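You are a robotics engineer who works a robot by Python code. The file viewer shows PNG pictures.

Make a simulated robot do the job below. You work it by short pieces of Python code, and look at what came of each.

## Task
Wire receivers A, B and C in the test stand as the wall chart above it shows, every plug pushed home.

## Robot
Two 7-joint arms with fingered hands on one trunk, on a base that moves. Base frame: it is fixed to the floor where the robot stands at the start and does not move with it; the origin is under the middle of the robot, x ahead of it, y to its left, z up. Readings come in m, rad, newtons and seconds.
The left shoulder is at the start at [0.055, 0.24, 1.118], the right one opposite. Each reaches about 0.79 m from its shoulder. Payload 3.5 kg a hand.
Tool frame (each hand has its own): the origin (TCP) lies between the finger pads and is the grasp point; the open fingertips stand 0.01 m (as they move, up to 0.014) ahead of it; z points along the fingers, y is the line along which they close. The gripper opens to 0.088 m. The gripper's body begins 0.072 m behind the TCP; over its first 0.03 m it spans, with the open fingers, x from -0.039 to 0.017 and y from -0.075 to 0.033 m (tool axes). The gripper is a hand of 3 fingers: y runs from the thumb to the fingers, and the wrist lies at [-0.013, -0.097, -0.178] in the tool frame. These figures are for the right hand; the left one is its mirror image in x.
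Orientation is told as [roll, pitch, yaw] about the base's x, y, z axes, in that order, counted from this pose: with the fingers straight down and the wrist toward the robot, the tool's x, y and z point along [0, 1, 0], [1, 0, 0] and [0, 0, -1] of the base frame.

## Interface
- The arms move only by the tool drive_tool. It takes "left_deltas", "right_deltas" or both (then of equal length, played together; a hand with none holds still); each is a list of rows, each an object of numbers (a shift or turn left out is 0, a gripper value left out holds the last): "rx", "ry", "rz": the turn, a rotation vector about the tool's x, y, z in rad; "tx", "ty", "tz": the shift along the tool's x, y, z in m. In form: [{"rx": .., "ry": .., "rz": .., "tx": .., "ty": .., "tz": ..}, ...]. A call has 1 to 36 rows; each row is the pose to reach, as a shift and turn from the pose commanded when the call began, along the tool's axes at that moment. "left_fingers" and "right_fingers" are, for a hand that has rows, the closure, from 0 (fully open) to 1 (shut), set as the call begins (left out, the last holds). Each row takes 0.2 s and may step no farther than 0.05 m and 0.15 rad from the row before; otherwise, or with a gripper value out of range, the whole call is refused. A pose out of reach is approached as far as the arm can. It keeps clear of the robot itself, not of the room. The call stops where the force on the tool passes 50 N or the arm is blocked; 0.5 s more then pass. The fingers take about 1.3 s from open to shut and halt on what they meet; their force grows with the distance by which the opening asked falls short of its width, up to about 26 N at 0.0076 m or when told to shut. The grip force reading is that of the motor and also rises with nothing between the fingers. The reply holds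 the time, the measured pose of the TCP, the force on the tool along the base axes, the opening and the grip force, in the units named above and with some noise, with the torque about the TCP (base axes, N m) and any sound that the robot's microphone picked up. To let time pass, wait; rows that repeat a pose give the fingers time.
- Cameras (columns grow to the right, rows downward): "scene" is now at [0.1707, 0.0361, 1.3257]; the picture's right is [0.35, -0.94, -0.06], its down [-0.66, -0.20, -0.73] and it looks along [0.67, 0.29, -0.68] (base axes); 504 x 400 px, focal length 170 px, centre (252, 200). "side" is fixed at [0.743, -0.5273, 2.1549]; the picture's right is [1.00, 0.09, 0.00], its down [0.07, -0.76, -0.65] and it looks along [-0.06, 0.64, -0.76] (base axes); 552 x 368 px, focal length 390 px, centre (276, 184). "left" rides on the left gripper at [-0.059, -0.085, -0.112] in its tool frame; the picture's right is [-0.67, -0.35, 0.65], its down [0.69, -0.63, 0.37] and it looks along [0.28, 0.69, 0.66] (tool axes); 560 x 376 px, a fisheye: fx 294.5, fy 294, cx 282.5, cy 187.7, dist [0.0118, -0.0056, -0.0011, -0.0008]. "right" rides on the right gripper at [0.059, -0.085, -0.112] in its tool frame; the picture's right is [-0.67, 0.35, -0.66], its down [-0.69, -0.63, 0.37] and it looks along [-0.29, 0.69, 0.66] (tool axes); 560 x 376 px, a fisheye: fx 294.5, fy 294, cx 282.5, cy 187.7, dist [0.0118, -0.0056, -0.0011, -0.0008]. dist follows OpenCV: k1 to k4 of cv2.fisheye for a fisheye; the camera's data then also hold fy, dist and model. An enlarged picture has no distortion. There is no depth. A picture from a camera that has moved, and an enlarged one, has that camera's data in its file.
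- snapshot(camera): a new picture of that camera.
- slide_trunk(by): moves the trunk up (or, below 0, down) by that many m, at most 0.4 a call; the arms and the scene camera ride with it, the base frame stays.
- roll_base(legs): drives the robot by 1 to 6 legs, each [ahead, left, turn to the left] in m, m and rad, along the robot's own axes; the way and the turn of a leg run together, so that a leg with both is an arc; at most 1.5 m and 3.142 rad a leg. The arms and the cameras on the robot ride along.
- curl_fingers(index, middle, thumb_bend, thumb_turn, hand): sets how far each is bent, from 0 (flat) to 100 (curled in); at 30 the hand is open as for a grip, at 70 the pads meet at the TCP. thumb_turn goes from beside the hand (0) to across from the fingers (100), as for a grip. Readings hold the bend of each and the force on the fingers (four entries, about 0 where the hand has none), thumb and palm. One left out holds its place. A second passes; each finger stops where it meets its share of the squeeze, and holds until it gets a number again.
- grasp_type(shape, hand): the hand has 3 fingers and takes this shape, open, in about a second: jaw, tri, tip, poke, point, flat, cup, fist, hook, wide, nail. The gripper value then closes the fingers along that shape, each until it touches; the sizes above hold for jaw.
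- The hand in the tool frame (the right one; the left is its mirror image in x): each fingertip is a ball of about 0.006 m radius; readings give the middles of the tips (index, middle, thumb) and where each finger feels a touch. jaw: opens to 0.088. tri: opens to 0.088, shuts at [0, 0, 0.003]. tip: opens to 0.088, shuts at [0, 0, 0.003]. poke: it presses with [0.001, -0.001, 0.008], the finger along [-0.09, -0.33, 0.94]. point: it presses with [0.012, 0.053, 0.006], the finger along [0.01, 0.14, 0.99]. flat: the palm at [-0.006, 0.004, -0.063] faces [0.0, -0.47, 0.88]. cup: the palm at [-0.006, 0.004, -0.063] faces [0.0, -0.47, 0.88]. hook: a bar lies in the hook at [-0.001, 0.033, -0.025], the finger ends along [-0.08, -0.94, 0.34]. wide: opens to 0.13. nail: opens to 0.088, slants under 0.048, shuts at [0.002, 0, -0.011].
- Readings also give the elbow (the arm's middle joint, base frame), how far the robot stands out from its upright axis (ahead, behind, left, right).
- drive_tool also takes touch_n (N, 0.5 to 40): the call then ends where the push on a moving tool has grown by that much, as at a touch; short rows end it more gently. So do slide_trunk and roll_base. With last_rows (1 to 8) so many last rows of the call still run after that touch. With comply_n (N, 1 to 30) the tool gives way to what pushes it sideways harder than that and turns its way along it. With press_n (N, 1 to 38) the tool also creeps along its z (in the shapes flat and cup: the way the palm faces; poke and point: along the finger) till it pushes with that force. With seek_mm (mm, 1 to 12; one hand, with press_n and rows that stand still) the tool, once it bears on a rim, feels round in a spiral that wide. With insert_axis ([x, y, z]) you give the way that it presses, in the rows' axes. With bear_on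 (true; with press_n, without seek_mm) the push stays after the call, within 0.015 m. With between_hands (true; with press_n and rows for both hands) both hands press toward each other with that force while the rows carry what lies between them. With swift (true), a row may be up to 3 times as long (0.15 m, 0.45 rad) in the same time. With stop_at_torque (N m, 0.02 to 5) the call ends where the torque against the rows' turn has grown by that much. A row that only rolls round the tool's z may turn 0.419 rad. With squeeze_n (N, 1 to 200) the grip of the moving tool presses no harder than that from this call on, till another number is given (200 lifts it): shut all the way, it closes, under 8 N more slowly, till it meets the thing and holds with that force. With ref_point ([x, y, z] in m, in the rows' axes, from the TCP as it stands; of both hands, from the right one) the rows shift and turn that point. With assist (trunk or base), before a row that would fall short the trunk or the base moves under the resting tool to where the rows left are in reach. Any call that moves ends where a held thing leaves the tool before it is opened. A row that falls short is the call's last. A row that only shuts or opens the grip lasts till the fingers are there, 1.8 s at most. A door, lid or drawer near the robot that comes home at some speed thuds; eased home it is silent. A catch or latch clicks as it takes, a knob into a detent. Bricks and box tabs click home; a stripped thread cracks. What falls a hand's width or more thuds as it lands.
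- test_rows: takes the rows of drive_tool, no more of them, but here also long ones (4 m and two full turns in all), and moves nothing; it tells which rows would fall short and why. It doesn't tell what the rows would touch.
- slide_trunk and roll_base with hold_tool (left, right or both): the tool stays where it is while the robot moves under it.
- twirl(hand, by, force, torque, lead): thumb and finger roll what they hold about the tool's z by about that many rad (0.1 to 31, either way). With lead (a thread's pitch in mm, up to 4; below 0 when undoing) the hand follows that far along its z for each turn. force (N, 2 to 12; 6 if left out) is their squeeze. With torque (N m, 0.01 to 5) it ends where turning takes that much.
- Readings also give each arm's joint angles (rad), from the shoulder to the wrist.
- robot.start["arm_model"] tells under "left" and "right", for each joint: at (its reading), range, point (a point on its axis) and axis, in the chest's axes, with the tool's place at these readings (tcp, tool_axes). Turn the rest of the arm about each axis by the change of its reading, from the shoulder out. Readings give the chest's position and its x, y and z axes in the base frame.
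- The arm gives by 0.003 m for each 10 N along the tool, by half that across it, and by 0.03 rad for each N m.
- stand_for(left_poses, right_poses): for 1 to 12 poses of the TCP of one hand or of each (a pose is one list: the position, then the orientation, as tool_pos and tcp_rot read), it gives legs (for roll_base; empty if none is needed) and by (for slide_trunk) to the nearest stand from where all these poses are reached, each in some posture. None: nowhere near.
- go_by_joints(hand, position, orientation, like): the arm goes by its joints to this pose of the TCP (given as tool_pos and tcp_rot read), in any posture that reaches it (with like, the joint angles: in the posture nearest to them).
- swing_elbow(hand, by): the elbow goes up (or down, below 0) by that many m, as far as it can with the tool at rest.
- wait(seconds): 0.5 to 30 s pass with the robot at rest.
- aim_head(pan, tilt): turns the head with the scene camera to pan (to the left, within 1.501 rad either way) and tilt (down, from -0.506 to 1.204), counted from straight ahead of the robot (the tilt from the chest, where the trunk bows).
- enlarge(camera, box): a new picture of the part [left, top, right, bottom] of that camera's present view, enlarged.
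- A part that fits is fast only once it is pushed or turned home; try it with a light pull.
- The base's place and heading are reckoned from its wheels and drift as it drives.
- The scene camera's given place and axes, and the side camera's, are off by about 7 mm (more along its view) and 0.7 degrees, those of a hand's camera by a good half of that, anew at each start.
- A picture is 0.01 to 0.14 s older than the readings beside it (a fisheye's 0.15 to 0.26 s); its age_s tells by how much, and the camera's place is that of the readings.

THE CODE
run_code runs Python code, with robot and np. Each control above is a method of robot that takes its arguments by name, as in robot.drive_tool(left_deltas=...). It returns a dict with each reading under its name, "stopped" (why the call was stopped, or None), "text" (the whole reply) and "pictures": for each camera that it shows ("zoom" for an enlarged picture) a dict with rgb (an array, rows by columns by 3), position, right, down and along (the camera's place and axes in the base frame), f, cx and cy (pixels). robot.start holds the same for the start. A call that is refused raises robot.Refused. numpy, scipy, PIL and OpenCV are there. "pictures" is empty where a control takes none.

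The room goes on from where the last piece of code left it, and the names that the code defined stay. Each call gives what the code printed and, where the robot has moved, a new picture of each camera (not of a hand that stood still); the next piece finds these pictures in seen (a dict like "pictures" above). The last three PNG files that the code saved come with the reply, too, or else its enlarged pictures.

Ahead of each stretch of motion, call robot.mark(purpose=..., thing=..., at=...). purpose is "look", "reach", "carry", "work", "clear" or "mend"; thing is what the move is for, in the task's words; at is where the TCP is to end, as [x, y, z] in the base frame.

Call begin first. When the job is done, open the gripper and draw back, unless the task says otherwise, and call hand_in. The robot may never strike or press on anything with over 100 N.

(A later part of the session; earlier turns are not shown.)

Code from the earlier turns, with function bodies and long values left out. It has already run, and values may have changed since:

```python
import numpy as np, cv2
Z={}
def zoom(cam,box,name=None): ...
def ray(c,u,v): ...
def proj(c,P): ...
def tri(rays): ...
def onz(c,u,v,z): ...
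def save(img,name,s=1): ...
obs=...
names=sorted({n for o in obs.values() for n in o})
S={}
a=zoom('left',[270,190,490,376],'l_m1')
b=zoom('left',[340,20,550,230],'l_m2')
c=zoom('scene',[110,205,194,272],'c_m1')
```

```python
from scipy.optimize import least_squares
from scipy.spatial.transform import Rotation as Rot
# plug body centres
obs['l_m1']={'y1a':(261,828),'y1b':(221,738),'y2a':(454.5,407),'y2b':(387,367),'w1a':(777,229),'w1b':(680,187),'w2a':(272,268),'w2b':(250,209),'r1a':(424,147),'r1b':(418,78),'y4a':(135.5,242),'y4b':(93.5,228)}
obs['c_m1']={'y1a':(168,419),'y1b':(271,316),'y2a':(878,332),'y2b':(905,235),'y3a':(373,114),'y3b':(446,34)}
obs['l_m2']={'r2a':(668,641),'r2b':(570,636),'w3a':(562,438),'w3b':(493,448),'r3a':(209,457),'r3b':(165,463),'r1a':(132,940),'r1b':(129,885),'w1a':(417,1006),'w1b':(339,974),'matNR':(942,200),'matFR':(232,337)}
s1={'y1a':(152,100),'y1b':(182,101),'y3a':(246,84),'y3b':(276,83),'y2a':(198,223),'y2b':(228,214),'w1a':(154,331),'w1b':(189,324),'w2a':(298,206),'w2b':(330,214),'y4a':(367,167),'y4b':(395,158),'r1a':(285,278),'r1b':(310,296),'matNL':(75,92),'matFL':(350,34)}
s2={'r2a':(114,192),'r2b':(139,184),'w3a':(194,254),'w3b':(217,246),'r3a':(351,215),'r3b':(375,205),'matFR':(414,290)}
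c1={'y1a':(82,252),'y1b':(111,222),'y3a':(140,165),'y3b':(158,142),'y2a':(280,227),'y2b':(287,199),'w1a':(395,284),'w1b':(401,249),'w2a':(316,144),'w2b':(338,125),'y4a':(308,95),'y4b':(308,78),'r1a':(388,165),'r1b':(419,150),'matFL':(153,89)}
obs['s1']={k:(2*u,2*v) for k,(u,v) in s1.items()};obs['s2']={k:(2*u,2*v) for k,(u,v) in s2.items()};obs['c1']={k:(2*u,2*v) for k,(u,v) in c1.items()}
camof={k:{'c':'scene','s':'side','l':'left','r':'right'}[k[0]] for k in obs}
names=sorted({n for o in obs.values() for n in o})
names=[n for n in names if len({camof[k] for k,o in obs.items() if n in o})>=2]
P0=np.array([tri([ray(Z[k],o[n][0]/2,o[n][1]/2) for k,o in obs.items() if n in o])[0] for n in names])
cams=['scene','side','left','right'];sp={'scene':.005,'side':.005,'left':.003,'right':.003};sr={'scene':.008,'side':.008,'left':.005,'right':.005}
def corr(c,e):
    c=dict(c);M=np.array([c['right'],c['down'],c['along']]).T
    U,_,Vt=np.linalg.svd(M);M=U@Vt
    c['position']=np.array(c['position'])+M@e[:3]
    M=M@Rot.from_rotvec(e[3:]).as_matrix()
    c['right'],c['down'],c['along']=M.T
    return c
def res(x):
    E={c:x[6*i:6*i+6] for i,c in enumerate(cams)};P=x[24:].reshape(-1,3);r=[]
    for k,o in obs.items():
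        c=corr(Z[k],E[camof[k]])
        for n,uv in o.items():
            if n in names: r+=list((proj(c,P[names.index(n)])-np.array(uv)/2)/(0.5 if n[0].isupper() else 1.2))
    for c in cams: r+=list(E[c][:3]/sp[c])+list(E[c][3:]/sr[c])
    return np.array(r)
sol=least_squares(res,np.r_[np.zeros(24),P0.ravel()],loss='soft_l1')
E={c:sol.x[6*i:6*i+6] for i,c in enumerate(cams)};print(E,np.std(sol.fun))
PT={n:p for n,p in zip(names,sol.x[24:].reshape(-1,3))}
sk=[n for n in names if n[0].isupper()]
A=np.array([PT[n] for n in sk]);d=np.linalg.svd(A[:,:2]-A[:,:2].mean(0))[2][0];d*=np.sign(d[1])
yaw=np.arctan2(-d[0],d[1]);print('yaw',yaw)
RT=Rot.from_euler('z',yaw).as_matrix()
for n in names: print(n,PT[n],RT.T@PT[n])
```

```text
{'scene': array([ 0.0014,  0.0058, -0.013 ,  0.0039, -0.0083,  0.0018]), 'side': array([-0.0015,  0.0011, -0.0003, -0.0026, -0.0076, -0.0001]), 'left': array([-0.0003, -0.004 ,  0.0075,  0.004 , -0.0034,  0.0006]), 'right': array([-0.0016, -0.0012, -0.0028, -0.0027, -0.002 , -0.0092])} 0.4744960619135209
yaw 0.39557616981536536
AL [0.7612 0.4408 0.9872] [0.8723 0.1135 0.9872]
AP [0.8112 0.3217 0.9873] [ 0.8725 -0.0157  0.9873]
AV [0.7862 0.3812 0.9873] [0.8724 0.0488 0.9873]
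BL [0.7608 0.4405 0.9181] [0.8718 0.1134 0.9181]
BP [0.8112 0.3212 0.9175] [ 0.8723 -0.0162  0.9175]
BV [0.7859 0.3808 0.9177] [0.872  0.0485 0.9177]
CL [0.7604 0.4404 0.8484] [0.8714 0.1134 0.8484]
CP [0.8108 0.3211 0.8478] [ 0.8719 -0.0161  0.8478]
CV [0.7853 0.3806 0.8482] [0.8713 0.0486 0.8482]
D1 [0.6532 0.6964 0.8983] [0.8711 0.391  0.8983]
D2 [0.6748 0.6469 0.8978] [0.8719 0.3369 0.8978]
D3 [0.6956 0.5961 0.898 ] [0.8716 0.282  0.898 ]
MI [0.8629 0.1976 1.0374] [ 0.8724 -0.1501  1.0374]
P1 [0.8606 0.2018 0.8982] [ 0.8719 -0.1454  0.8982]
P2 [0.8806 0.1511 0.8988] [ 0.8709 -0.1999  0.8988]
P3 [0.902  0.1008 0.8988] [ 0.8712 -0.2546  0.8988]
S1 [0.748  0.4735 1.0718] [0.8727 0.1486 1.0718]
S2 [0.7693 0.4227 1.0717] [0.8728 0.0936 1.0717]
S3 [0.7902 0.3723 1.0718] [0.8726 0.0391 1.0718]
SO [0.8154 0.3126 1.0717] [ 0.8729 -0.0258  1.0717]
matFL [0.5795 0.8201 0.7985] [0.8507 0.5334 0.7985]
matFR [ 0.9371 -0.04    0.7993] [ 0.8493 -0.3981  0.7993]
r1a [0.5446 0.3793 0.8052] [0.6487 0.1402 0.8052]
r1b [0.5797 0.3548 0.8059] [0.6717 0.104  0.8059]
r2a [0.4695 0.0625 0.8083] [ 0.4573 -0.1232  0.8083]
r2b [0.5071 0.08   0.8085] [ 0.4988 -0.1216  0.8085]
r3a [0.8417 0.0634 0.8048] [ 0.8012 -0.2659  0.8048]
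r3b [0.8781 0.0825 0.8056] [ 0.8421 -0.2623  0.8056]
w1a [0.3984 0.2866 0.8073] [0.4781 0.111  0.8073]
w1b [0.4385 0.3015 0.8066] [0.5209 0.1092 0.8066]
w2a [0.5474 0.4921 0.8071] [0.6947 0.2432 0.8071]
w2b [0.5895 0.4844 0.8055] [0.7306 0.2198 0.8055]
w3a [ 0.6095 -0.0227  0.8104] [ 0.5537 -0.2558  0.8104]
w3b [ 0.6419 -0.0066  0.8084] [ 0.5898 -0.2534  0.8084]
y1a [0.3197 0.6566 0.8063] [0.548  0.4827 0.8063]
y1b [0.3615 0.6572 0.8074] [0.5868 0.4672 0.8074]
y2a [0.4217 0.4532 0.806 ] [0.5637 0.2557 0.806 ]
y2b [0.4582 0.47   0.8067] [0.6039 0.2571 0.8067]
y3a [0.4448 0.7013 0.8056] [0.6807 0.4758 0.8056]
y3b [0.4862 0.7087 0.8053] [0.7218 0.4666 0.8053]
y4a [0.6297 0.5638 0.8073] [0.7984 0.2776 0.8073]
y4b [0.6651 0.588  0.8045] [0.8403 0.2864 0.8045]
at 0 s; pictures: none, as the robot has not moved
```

```python
def projN(c,P):
    P=np.asarray(P,float)-c['position']
    x,y,z=P@c['right'],P@c['down'],P@c['along']
    if c.get('model')=='fisheye':
        r=np.hypot(x,y);th=np.arctan2(r,z);k=c['dist']
        td=th*(1+k[0]*th**2+k[1]*th**4+k[2]*th**6+k[3]*th**8)
        return np.stack([c['cx']+c['f']*td*x/r,c['cy']+c['fy']*td*y/r],-1)
    z=np.where(z>1e-3,z,1e-3)
    return np.stack([c['cx']+c['f']*x/z,c['cy']+c.get('fy',c['f'])*y/z],-1)
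def topview(cs,X=(0.40,0.92),Y=(-0.45,0.60),z=0.804,s=1300,grid=0.05):
    H=int((X[1]-X[0])*s);W=int((Y[1]-Y[0])*s)
    xx,yy=np.meshgrid(X[1]-np.arange(H)/s,Y[1]-np.arange(W)/s,indexing='ij')
    P=np.stack([xx,yy,np.full_like(xx,z)],-1)@RT.T
    out=np.zeros((H,W,3),np.uint8)
    for c in cs:
        uv=projN(c,P).astype(np.float32);h,w=c['rgb'].shape[:2]
        m=(uv[...,0]>=0)&(uv[...,0]<w-1)&(uv[...,1]>=0)&(uv[...,1]<h-1)
        im=cv2.remap(np.asarray(c['rgb']),uv[...,0],uv[...,1],cv2.INTER_CUBIC);out[m]=im[m]
    if grid:
        for x in np.arange(np.ceil(X[0]/grid)*grid,X[1],grid):
            r=int((X[1]-x)*s);cv2.line(out,(0,r),(12,r),(0,255,255),1);cv2.putText(out,'%.2f'%x,(14,r+4),0,0.4,(0,255,255),1)
        for y in np.arange(np.ceil(Y[0]/grid)*grid,Y[1],grid):
            q=int((Y[1]-y)*s);cv2.line(out,(q,0),(q,12),(0,255,255),1);cv2.putText(out,'%.2f'%y,(q-16,24),0,0.4,(0,255,255),1)
    return out
save(topview([corr(robot.start['pictures']['side'],E['side']),corr(Z['s2'],E['side']),corr(Z['s1'],E['side'])]),'a.png')
a=zoom('side',[30,100,260,368],'s_base');save(a['rgb'],'b.png',2)
```

```text
at 0 s; pictures: a.png, b.png
```

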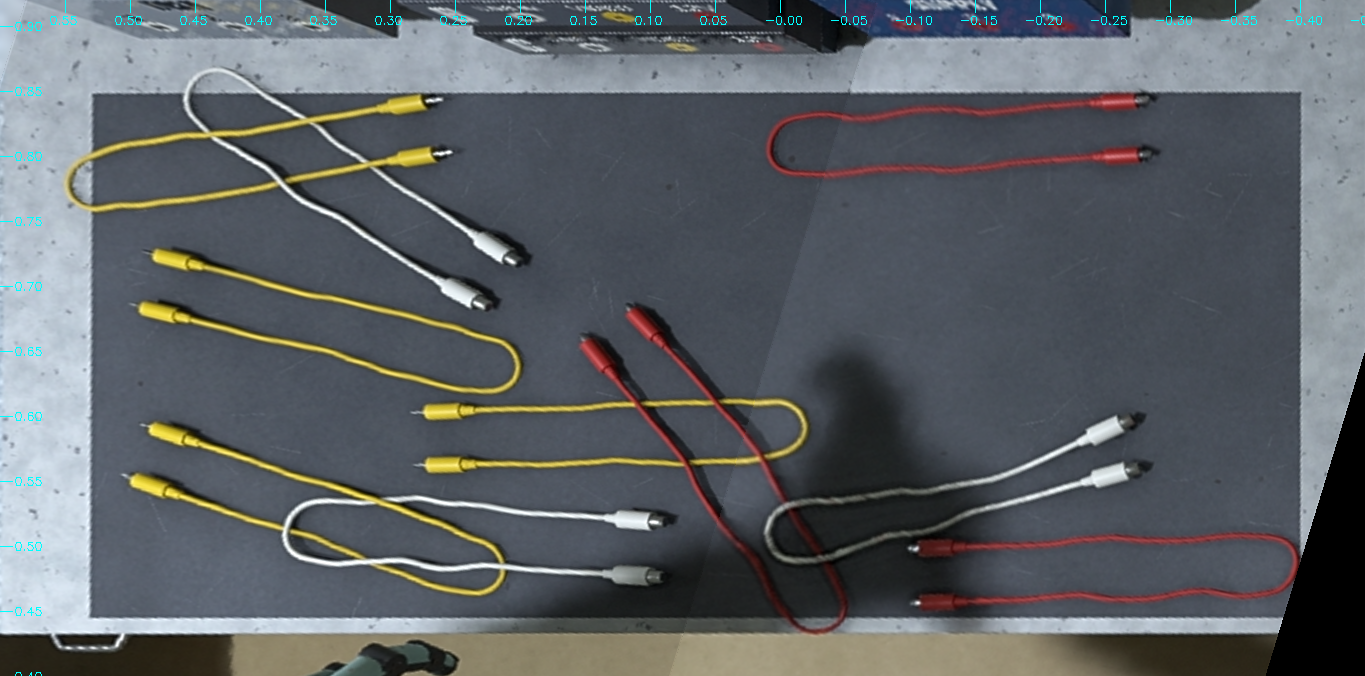

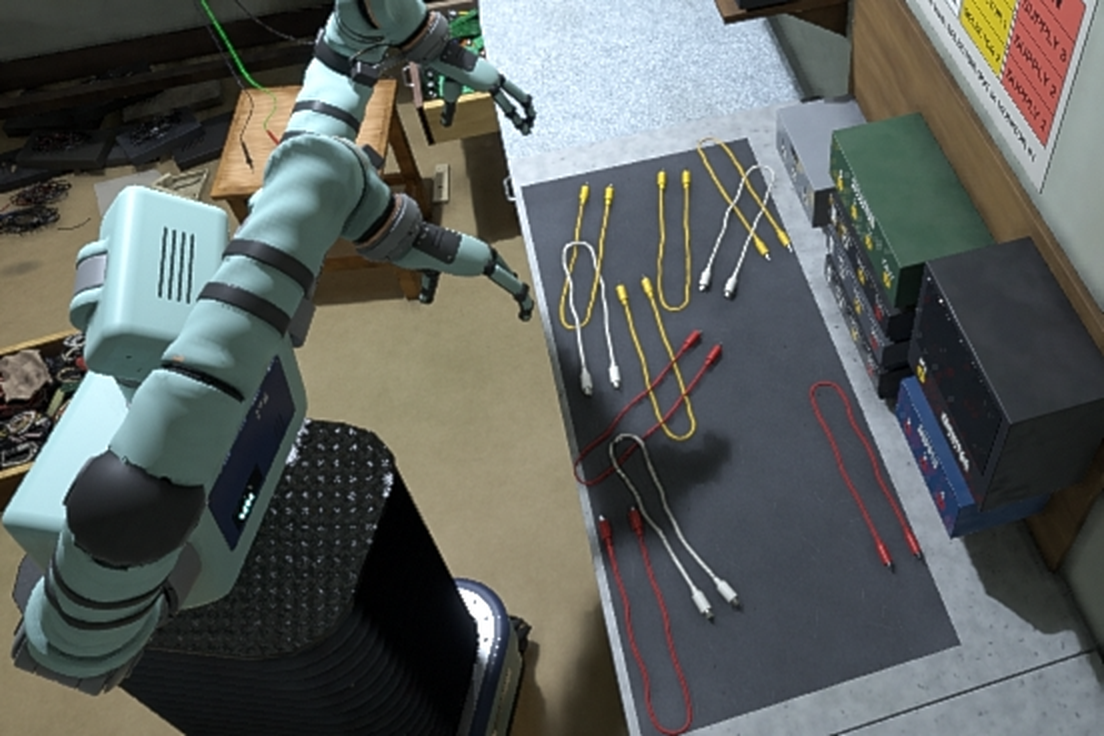

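```python
a=zoom('side',[110,150,210,230]);b=zoom('scene',[0,30,140,170]);c=zoom('side',[110,75,210,155])
save(a['rgb'],'a.png',2);save(b['rgb'],'b.png',2);save(c['rgb'],'c.png',2)
```

```text
at 0 s; pictures: a.png, b.png, c.png
```

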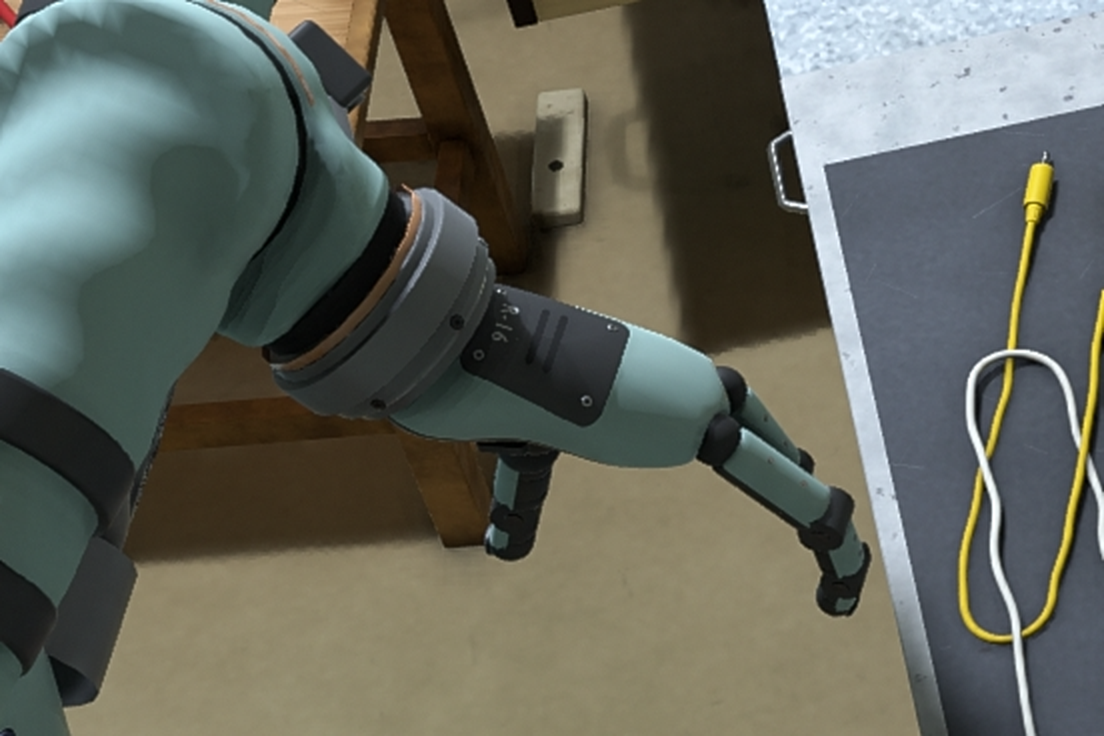

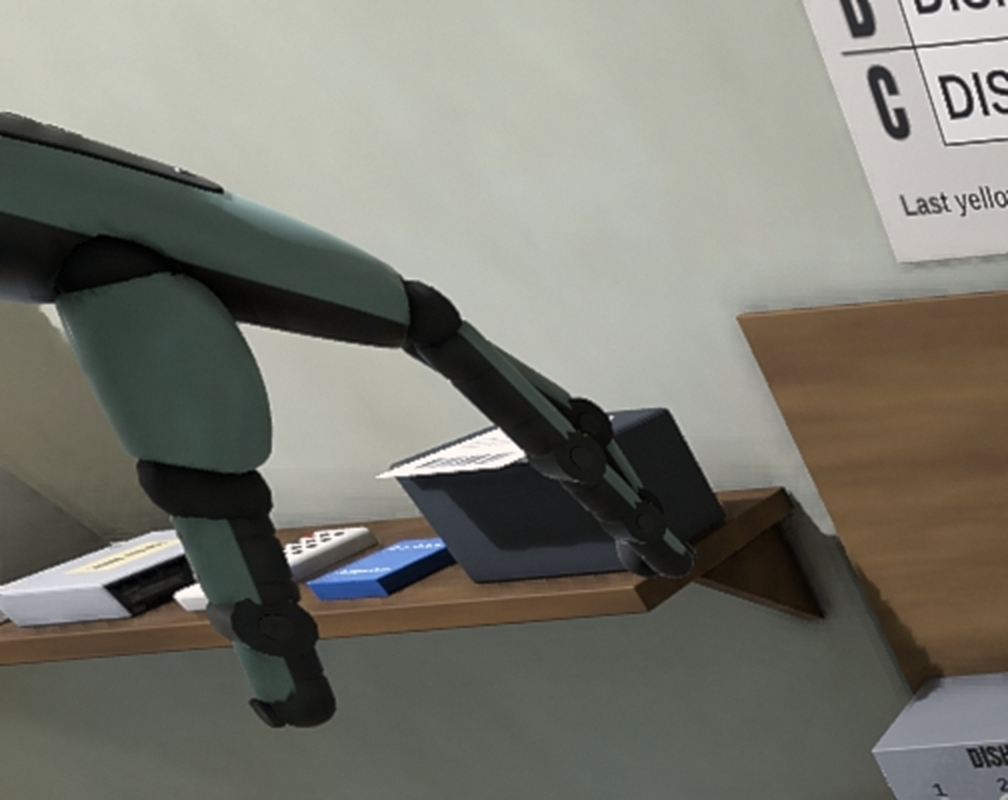

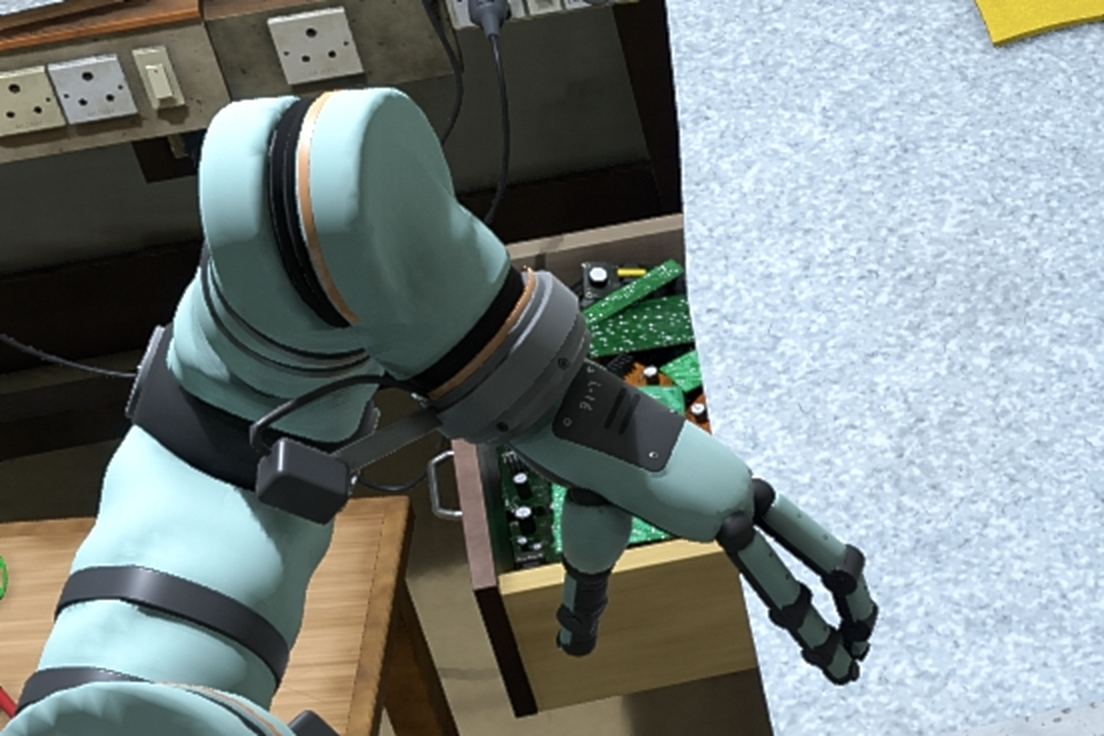

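```python
cl=robot.start['pictures']['left']
ims=[]
for n in ['y2a','w1b','r1a','r2a']:
    u,v=proj(corr(cl,E['left']),PT[n])
    z=zoom('left',[u-35,v-35,u+35,v+35]);Z['p_'+n]=z
    p=RT.T@PT[n]
    ims.append(topview([corr(z,E['left'])],X=(p[0]-.035,p[0]+.035),Y=(p[1]-.035,p[1]+.035),z=p[2],s=8000,grid=0.01)[:559,:559])
save(np.vstack([np.hstack(ims[:2]),np.hstack(ims[2:])]),'a.png')
save(np.vstack([np.hstack([Z['p_y2a']['rgb'],Z['p_w1b']['rgb']]),np.hstack([Z['p_r1a']['rgb'],Z['p_r2a']['rgb']])]),'b.png')
```

```text
at 0 s; pictures: a.png, b.png
```

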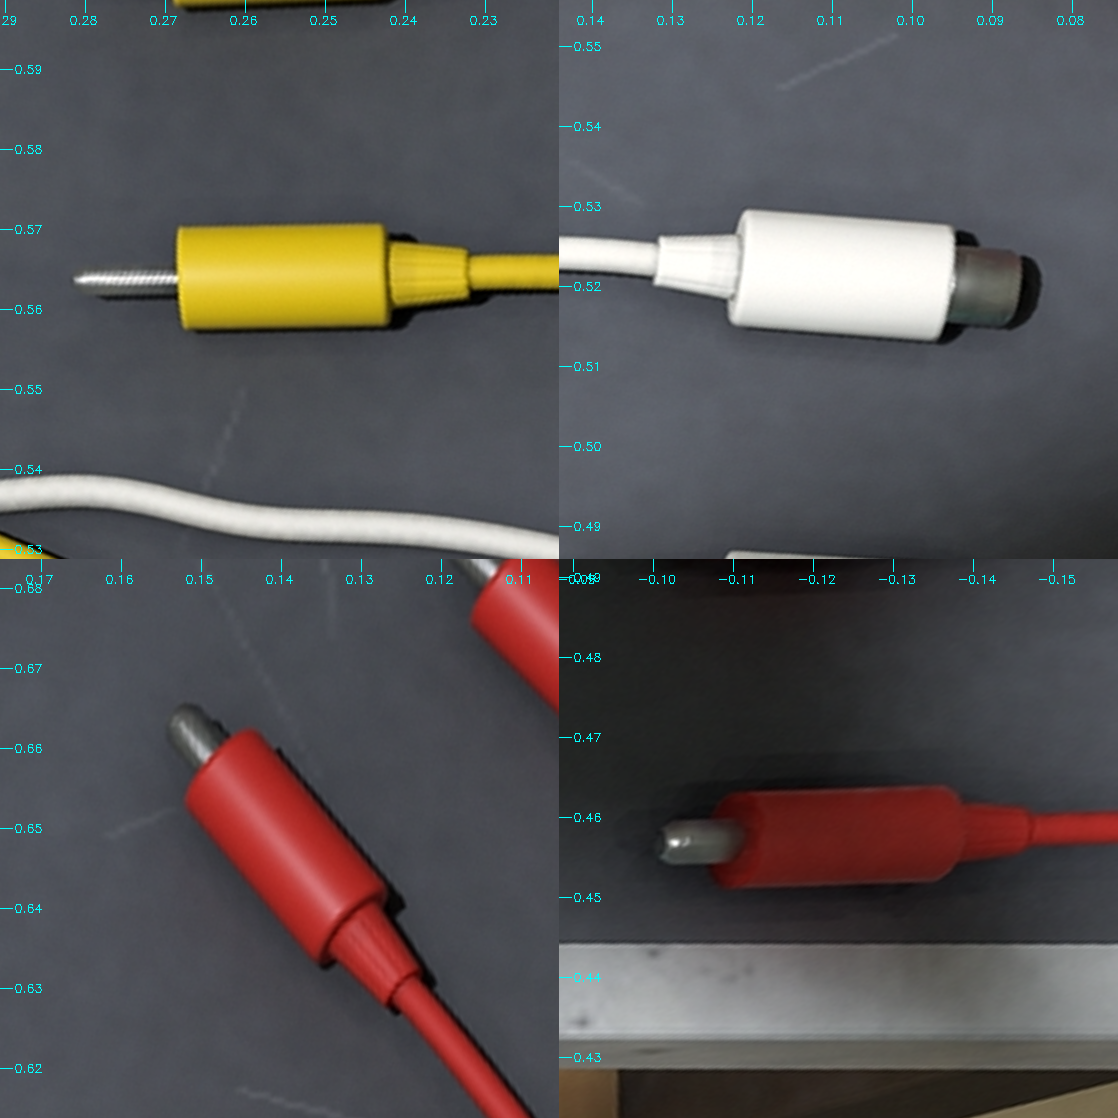

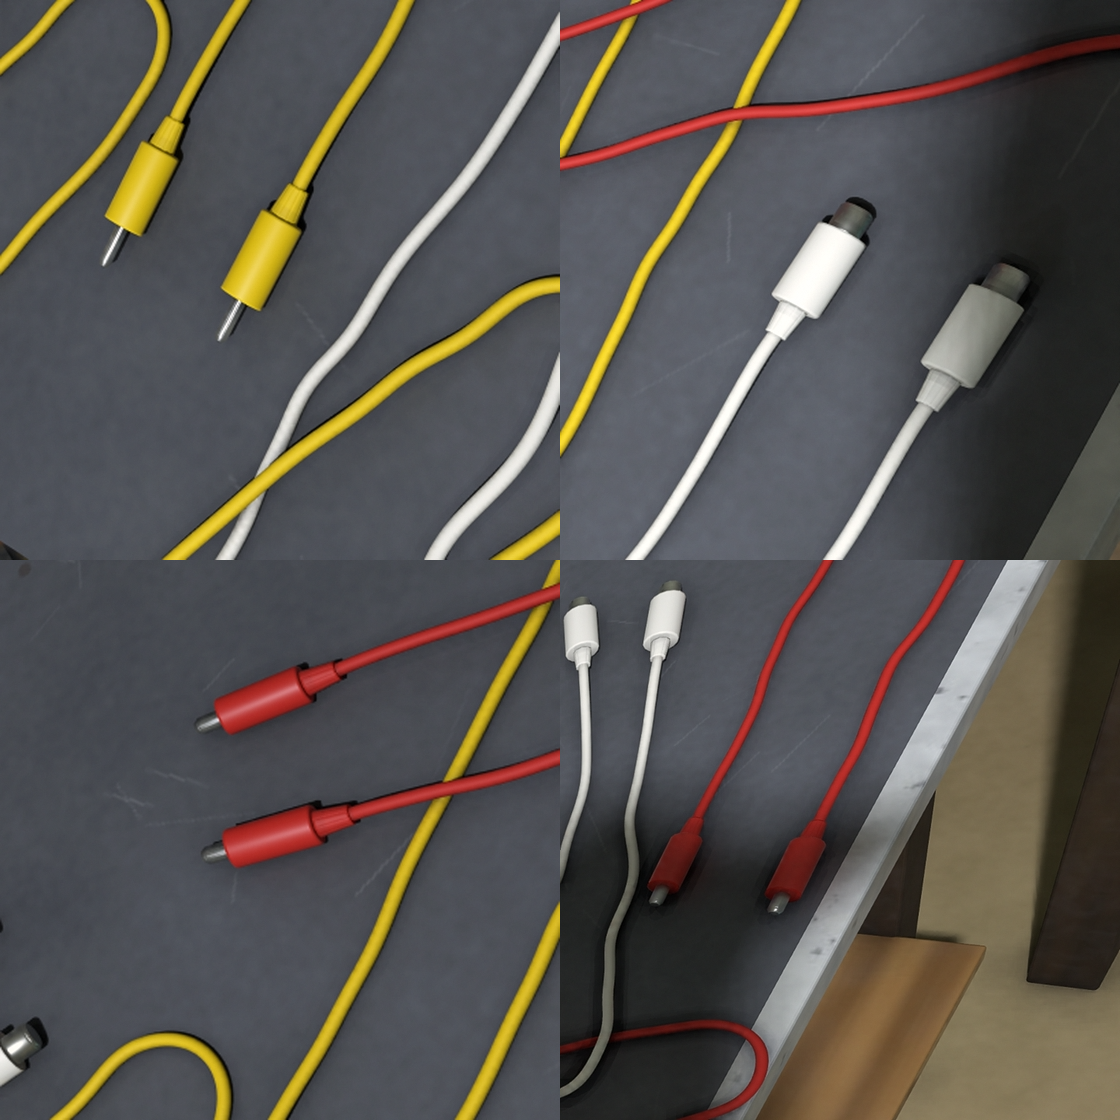

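```python
AM=robot.start['arm_model']
def rotm(a,t):
    K=np.array([[0,-a[2],a[1]],[a[2],0,-a[0]],[-a[1],a[0],0]]);return np.eye(3)+np.sin(t)*K+(1-np.cos(t))*K@K
def ortho(M):
    U,_,Vt=np.linalg.svd(M);return U@Vt
MD={h:dict(at=np.array(AM[h]['at']),rg=np.array(AM[h]['range']),pt=np.array(AM[h]['point']),ax=np.array([np.array(a)/np.linalg.norm(a) for a in AM[h]['axis']]),tcp=np.array(AM[h]['tcp']),R=ortho(np.array(AM[h]['tool_axes']).T)) for h in AM}
def fk(h,q,full=False):
    m=MD[h];R=np.eye(3);t=np.zeros(3);P=[];A=[]
    for i in range(7):
        P.append(R@m['pt'][i]+t);A.append(R@m['ax'][i])
        Ri=rotm(m['ax'][i],q[i]-m['at'][i]);t=t+R@(m['pt'][i]-Ri@m['pt'][i]);R=R@Ri
    p=R@m['tcp']+t;Rt=R@m['R']
    if full: return p,Rt,np.array(P),np.array(A)
    return p,Rt
def ik(h,p,R,q0,it=60,w=0.05):
    m=MD[h];q=np.array(q0,float);lo,hi=m['rg'].T;mid=(lo+hi)/2;hw=(hi-lo)/2
    for k in range(it):
        pp,RR,P,A=fk(h,q,True)
        e=np.r_[p-pp,0.3*Rot.from_matrix(R@RR.T).as_rotvec()]
        J=np.vstack([np.cross(A,pp-P).T,0.3*A.T])
        Ji=J.T@np.linalg.inv(J@J.T+1e-4*np.eye(6))
        dq=Ji@e
        if k<it-8:
            g=-((q-mid)/hw)**5;dq+=w*4*(np.eye(7)-Ji@J)@g
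        n=np.abs(dq).max()
        if n>0.4:dq*=0.4/n
        q=np.clip(q+dq,lo,hi)
    pp,RR=fk(h,q);err=np.linalg.norm(p-pp)+0.3*Rot.from_matrix(R@RR.T).magnitude()
    return q,err,np.minimum(q-lo,hi-q).min()
R0=np.array([[0,1,0],[1,0,0],[0,0,-1.]]).T
def rpy2R(r): return Rot.from_euler('xyz',r).as_matrix()@R0
def R2rpy(R): return Rot.from_matrix(R@R0.T).as_euler('xyz')
st=robot.start
Rc0=ortho(np.array(st['chest axes']).T);pc0=np.array(st['chest position'])
for h in MD:
    p,R=fk(h,st[h+'_joint angles']);print(h,Rc0@p+pc0,st[h+'_tool_pos'],R2rpy(Rc0@R))
    p,R,P,A=fk(h,st[h+'_joint angles'],True);print((P-p)@R, A@R)
    p,R,P,A=fk(h,np.array([0,0,0,0,0,0,0.]),True);print('zero',p,P,A,R)
cs=corr(robot.start['pictures']['side'],E['side']);cc=corr(robot.start['pictures']['scene'],E['scene'])
zb=corr(Z['s_base'],E['side'])
for uv,z in [((525,630),0.08),((500,600),0.25),((385,440),0.75),((385,440),0.85),((360,650),0.8)]:
    print(uv,z,onz(zb,uv[0]/2,uv[1]/2,z))
print('shelf corner L',RT.T@tri([ray(corr(Z['l_m1'],E['left']),707/2,910/2),ray(cc,163,307)])[0],'R',RT.T@tri([ray(corr(Z['l_m2'],E['left']),820/2,705/2),ray(cc,328,299)])[0])
print('column tip',tri([ray(zb,372/2,428/2),ray(cc,233,348)]))
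```

```text
left [0.3103 0.3795 1.2418] [0.3123, 0.3827, 1.2405] [ 0.0015 -0.     -0.0011]
[[-0.2074 -0.2483  0.1257]
 [-0.1403 -0.254   0.1241]
 [-0.0522 -0.2529  0.1044]
 [ 0.148  -0.2356  0.0344]
 [ 0.1209 -0.1871 -0.0439]
 [ 0.0127 -0.0969 -0.1778]
 [ 0.0127 -0.0637 -0.1339]] [[-0.9558 -0.0494  0.2898]
 [ 0.0863  0.8952  0.4373]
 [-0.976  -0.0122  0.2175]
 [ 0.1005  0.8608  0.4989]
 [ 0.5566 -0.4642  0.689 ]
 [-0.0752 -0.99    0.1197]
 [-0.     -0.6018 -0.7986]]
zero [ 0.0092  0.2272 -0.7861] [[ 0.0374  0.1711  0.0012]
 [ 0.0374  0.2385  0.0013]
 [ 0.0375  0.2386 -0.089 ]
 [ 0.0668  0.2389 -0.2998]
 [ 0.0381  0.2391 -0.3914]
 [ 0.0385  0.2395 -0.5858]
 [ 0.0386  0.2396 -0.6407]] [[ 0.0009 -0.9548 -0.2972]
 [ 1.      0.0003  0.0021]
 [-0.002  -0.0018  1.    ]
 [ 0.0002 -1.     -0.0018]
 [-0.002  -0.0018  1.    ]
 [-0.0009 -0.8668  0.4987]
 [-0.002  -0.0018  1.    ]] [[-0.      0.7998 -0.6003]
 [ 1.      0.0011  0.0014]
 [ 0.0018 -0.6003 -0.7998]]
right [0.3977 0.0651 1.3104] [0.3988, 0.0681, 1.3095] [ 0.0017  0.0012 -0.0006]
[[-0.2392 -0.3356  0.1947]
 [-0.2952 -0.3219  0.1598]
 [-0.2993 -0.2754  0.0824]
 [-0.2803 -0.165  -0.0985]
 [-0.1998 -0.1336 -0.1402]
 [-0.0127 -0.0969 -0.1778]
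 [-0.0127 -0.0638 -0.1338]] [[-0.9548  0.0508 -0.2928]
 [-0.1128  0.8496  0.5152]
 [-0.0464  0.5134 -0.8569]
 [ 0.0643 -0.8545 -0.5155]
 [ 0.9627  0.1891 -0.1933]
 [ 0.687  -0.12    0.7167]
 [-0.0001  0.6018  0.7986]]
zero [ 0.0095 -0.2283 -0.7869] [[ 0.0375 -0.175   0.0006]
 [ 0.0375 -0.2423  0.0005]
 [ 0.0377 -0.2422 -0.0898]
 [ 0.067  -0.2419 -0.3006]
 [ 0.0383 -0.2417 -0.3922]
 [ 0.0387 -0.2413 -0.5866]
 [ 0.0388 -0.2412 -0.6416]] [[-0.0003 -0.9558  0.2939]
 [-1.     -0.0003 -0.002 ]
 [ 0.002   0.0016 -1.    ]
 [ 0.0004 -1.     -0.0016]
 [ 0.002   0.0016 -1.    ]
 [ 0.0012 -0.8651 -0.5015]
 [ 0.002   0.0017 -1.    ]] [[-0.0004  0.7998 -0.6002]
 [ 1.      0.0013  0.0012]
 [ 0.0017 -0.6002 -0.7998]]
(525, 630) 0.08 [0.2089 0.1636 0.08  ]
(500, 600) 0.25 [0.1948 0.1553 0.25  ]
(385, 440) 0.75 [0.1087 0.1933 0.75  ]
(385, 440) 0.85 [0.1538 0.1419 0.85  ]
(360, 650) 0.8 [ 0.1951 -0.121   0.8   ]
shelf corner L [0.4409 0.4952 0.3448] R [ 0.4425 -0.3745  0.3154]
column tip (array([0.1772, 0.1003, 0.9543]), [0.0033838297359790838, 0.0033838297359791336])
at 0 s; pictures: none, as the robot has not moved
```

```python
UP=np.array([0,0,1.])
def graspR(h,ang,th,var=1,roll=0.):
    # in table frame; ang = heading of plug tip; roll about plug axis
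    d=np.array([np.cos(ang),np.sin(ang),0]);z=np.sin(th)*d-np.cos(th)*UP;f=np.cos(th)*d+np.sin(th)*UP
    x=f if (h=='right')==(var==1) else -f
    return rotm(d,roll)@np.array([x,np.cross(z,x),z]).T
T={n:RT.T@p for n,p in PT.items()}
ANG={'y1a':np.radians(72),'y1b':np.radians(74),'y2a':np.radians(91),'y2b':np.radians(91),'y3a':np.radians(78),'y3b':np.radians(77),'y4a':np.radians(-81),'y4b':np.radians(-81),'w1a':np.radians(-93),'w1b':np.radians(-94),'w2a':np.radians(-117),'w2b':np.radians(-122),'w3a':np.radians(-75),'w3b':np.radians(-65),'r1a':np.radians(34),'r1b':np.radians(42),'r2a':np.radians(92),'r2b':np.radians(91),'r3a':np.radians(-86),'r3b':np.radians(-88)}
# chest relative to the base
Rb=Rot.from_euler('z',0.004).as_matrix();cb=Rb.T@(pc0-np.array([0.0036,0.0029,0]));Rcb=Rb.T@Rc0
rng=np.random.default_rng(0)
def best_ik(h,p,R,stand,n=6):
    Rs=Rot.from_euler('z',stand[2]).as_matrix();pc=Rs@cb+np.array([stand[0],stand[1],stand[3] if len(stand)>3 else 0]);Rc=Rs@Rcb
    pl=Rc.T@(p-pc);Rl=Rc.T@R;best=(None,9,-1)
    for i in range(n):
        q0=np.array([0.3,0.5,0,1.3,0,0,0])+rng.normal(size=7)*np.array([.3,.3,.4,.2,1.5,1.5,1.5])
        q,e,m=ik(h,pl,Rl,q0,it=35)
        if e<0.002 and m>best[2]: best=(q,e,m)
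    return best
import time;t0=time.time()
stand=(0.15,0.10,0)
for n in ['y1a','y2a','y3b','y4a','y4b','w1a','w2a','w3a','r1a','r2a','r3a','r3b']:
    s=n
    for h in ['left','right']:
        for var,th in [(1,0.7),(2,0.5)]:
            q,e,m=best_ik(h,T[n],graspR(h,ANG[n],th,var),stand,4);s+='  %s%d %5.2f'%(h[0],var,m)
    print(s)
for n in ['D1','D3','CL','AL','CV','AV','CP','AP','S1','SO','MI','P1','P3']:
    s=n
    for h in ['left','right']:
        for var,th in [(1,0.7),(2,0.5)]:
            q,e,m=best_ik(h,T[n]-[0.016,0,0],graspR(h,0,th,var),stand,4);s+='  %s%d %5.2f'%(h[0],var,m)
    print(s)
print(time.time()-t0)
```

```text
y1a  l1  0.12  l2  0.20  r1 -1.00  r2 -1.00
y2a  l1  0.60  l2  0.26  r1  0.49  r2  0.46
y3b  l1  0.17  l2  0.79  r1 -1.00  r2 -1.00
y4a  l1  1.17  l2 -1.00  r1 -1.00  r2 -1.00
y4b  l1  0.56  l2 -1.00  r1 -1.00  r2 -1.00
w1a  l1  0.14  l2  0.49  r1  0.35  r2 -1.00
w2a  l1  1.00  l2 -1.00  r1 -1.00  r2 -1.00
w3a  l1 -1.00  l2 -1.00  r1  0.46  r2  0.17
r1a  l1 -1.00  l2  0.49  r1  0.53  r2  0.88
r2a  l1 -1.00  l2 -1.00  r1  0.11  r2  0.53
r3a  l1 -1.00  l2 -1.00  r1 -1.00  r2  1.21
r3b  l1 -1.00  l2 -1.00  r1 -1.00  r2  0.97
D1  l1  0.67  l2  0.60  r1 -1.00  r2 -1.00
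D3  l1  0.23  l2  0.84  r1 -1.00  r2 -1.00
CL  l1 -1.00  l2  0.60  r1 -1.00  r2  0.41
AL  l1  0.10  l2  0.54  r1 -1.00  r2  0.60
CV  l1 -1.00  l2 -1.00  r1 -1.00  r2  0.63
AV  l1 -1.00  l2  0.52  r1  0.03  r2  0.80
CP  l1 -1.00  l2 -1.00  r1  0.33  r2  0.73
AP  l1 -1.00  l2 -1.00  r1  0.44  r2  0.87
S1  l1  0.54  l2  0.74  r1 -1.00  r2  0.16
SO  l1 -1.00  l2 -1.00  r1  0.44  r2  0.78
MI  l1 -1.00  l2 -1.00  r1  0.59  r2  0.72
P1  l1 -1.00  l2 -1.00  r1  0.62  r2  0.72
P3  l1 -1.00  l2 -1.00  r1  0.41  r2 -1.00
10.551296949386597
at 0 s; pictures: none, as the robot has not moved
```

```python
last=dict(robot.start)
def upd(r):
    for k,v in r.items():
        if k not in('pictures',): last[k]=v
    return r
goal=RT@np.array([0.175,0.065,0]);x,y,hd=robot.start['robot x, y, heading']
dth=yaw-hd;D=Rot.from_euler('z',-hd).as_matrix()[:2,:2]@(goal[:2]-[x,y])
V=np.array([[np.sin(dth),-(1-np.cos(dth))],[1-np.cos(dth),np.sin(dth)]])/dth
al=np.linalg.solve(V,D);print(goal,al,dth)
robot.mark(purpose='reach',thing='leads on the mat in front of the test stand',at=list(RT@np.array([0.49,0.445,1.24])))
r=upd(robot.roll_base(legs=[[float(al[0]),float(al[1]),float(dth)]]));print(r['text'])
robot.mark(purpose='look',thing='test stand and leads',at=list(r['left_tool_pos']))
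r=upd(robot.aim_head(pan=0.0,tilt=0.62));print(r['text'])
```

```text
[0.1364 0.1274 0.    ] [0.1559 0.0963] 0.39157616981536536
time: 2.2
left_tool_pos: [0.2693, 0.5976, 1.2399]
left_tcp_rot: [0.0, 0.002, 0.401]
left_contact_force: [0.4, 0.3, 0.7]
left_torque: [0.04, -0.01, 0.01]
left_width: 0.0876
left_grip_force: 0.0
left_shape: jaw
left_bend: [30.0, 30.0, 30.0, 97.0]
left_finger forces: [0.0, 0.0, 0.0, 0.1, 0.0, 0.0]
left_fingertips: [[-0.0049, 0.0483, 0.0015], [0.0089, 0.0501, 0.0028], [0.0008, -0.0501, 0.0007]]
left_joint angles: [-0.295, 1.787, 1.501, 1.969, 2.752, -2.34, 1.487]
left_elbow: [-0.006, 0.6389, 1.2073]
right_tool_pos: [0.473, 0.3425, 1.3087]
right_tcp_rot: [-0.002, 0.003, 0.401]
right_contact_force: [0.0, -0.6, -0.3]
right_torque: [0.03, -0.04, -0.03]
right_width: 0.0876
right_grip_force: 0.0
right_shape: jaw
right_bend: [30.0, 30.0, 30.0, 97.0]
right_finger forces: [0.0, 0.0, 0.0, 0.0, 0.0, 0.0]
right_fingertips: [[0.0051, 0.0491, 0.0018], [-0.0095, 0.0501, 0.003], [-0.0004, -0.05, 0.0009]]
right_joint angles: [2.752, 0.627, -1.522, 1.353, -1.831, 1.97, -2.487]
right_elbow: [0.4283, 0.0157, 1.406]
trunk travel left (down, up): [-0.2, 0.255]
robot x, y, heading: [0.1345, 0.1228, 0.404]
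stands out: [0.464, 0.256, 0.599, 0.291]
chest position: [0.1539, 0.1335, 1.1209]
chest axes: [[0.9065, 0.3848, -0.1736], [-0.3911, 0.9204, -0.0023], [0.1588, 0.07, 0.9848]]
head pan, tilt: [0.363, 0.59]
time: 3.4
left_tool_pos: [0.269, 0.5972, 1.24]
left_tcp_rot: [0.0, 0.002, 0.401]
left_contact_force: [0.9, -0.1, 0.4]
left_torque: [-0.02, 0.0, -0.03]
left_width: 0.0876
left_grip_force: 0.0
left_shape: jaw
left_bend: [30.0, 30.0, 30.0, 97.0]
left_finger forces: [0.1, 0.0, 0.0, 0.1, 0.0, 0.1]
left_fingertips: [[-0.0049, 0.0483, 0.0015], [0.0089, 0.0501, 0.0028], [0.0008, -0.0501, 0.0007]]
left_joint angles: [-0.295, 1.787, 1.499, 1.967, 2.751, -2.339, 1.485]
left_elbow: [-0.006, 0.6389, 1.2073]
right_tool_pos: [0.4727, 0.342, 1.3087]
right_tcp_rot: [-0.002, 0.003, 0.401]
right_contact_force: [-0.2, 0.6, 0.2]
right_torque: [0.0, -0.04, -0.01]
right_width: 0.0876
right_grip_force: 0.0
right_shape: jaw
right_bend: [30.0, 30.0, 30.0, 97.0]
right_finger forces: [0.0, 0.0, 0.0, 0.0, 0.0, 0.1]
right_fingertips: [[0.0051, 0.0491, 0.0018], [-0.0095, 0.0501, 0.003], [-0.0004, -0.05, 0.0009]]
right_joint angles: [2.751, 0.625, -1.522, 1.349, -1.831, 1.969, -2.487]
right_elbow: [0.4283, 0.0157, 1.406]
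trunk travel left (down, up): [-0.2, 0.255]
robot x, y, heading: [0.1344, 0.1226, 0.404]
stands out: [0.464, 0.256, 0.599, 0.291]
chest position: [0.1527, 0.1342, 1.1227]
chest axes: [[0.9066, 0.3848, -0.173], [-0.391, 0.9204, -0.0019], [0.1585, 0.0694, 0.9849]]
head pan, tilt: [0.0, 0.62]
at 3 s; pictures: scene, right, left, side
```

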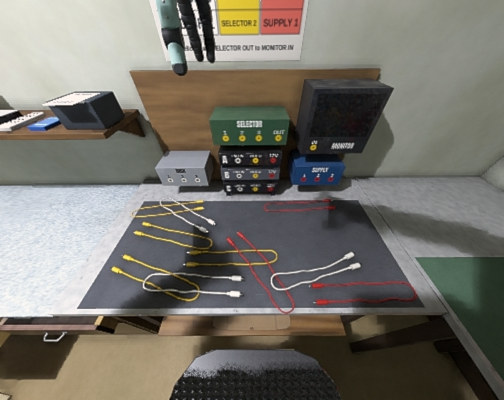

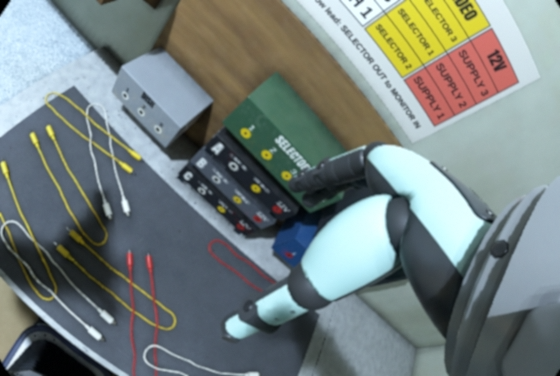

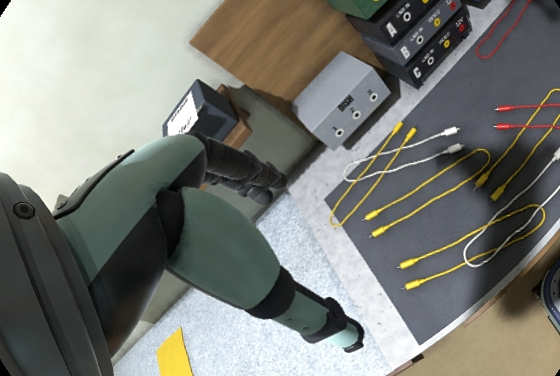

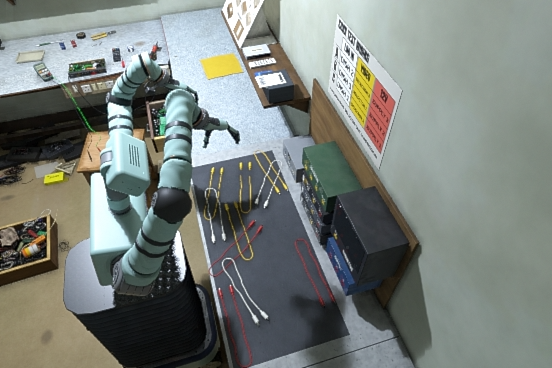

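```python
for i in range(4):
    r=robot.snapshot(camera='left');c=r['pictures']['left']
    print(r.get('time'),r.get('left_tool_pos'),r.get('left_tcp_rot'),c['position'],c['along'],c['right'])
print(r.keys());print(r['text'])
for i in range(3):
    r=robot.enlarge(camera='scene',box=[210,130,294,197]);c=r['pictures']['zoom']
    print(r.get('left_tool_pos'),c['position'],c['along'],c['right'],c['f'],c['cx'],c['cy'])
print(r.keys())
print(repr(last['left_tool_pos']),repr(last['left_tcp_rot']))
```

```text
None None None [0.2139 0.5092 1.3527] [ 0.5275  0.5315 -0.6627] [-0.0602 -0.7547 -0.6532]
None None None [0.2139 0.5092 1.3527] [ 0.5275  0.5315 -0.6627] [-0.0602 -0.7547 -0.6532]
None None None [0.2139 0.5092 1.3527] [ 0.5275  0.5315 -0.6627] [-0.0602 -0.7547 -0.6532]
None None None [0.2139 0.5092 1.3527] [ 0.5275  0.5315 -0.6627] [-0.0602 -0.7547 -0.6532]
dict_keys(['stopped', 'text', 'taken', 'pictures'])
taken
None [0.2921 0.1934 1.3222] [ 0.6468  0.2728 -0.7122] [ 0.3905 -0.9206  0.002 ] 1012.4 252.0 417.9
None [0.2921 0.1934 1.3222] [ 0.6468  0.2728 -0.7122] [ 0.3905 -0.9206  0.002 ] 1012.4 252.0 417.9
None [0.2921 0.1934 1.3222] [ 0.6468  0.2728 -0.7122] [ 0.3905 -0.9206  0.002 ] 1012.4 252.0 417.9
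dict_keys(['stopped', 'text', '5.97 times; it has an f, cx and cy of its own', 'pictures'])
[0.269, 0.5972, 1.24] [0.0, 0.002, 0.401]
at 3 s; pictures: 032_zoom.png, 033_zoom.png, 034_zoom.png
```

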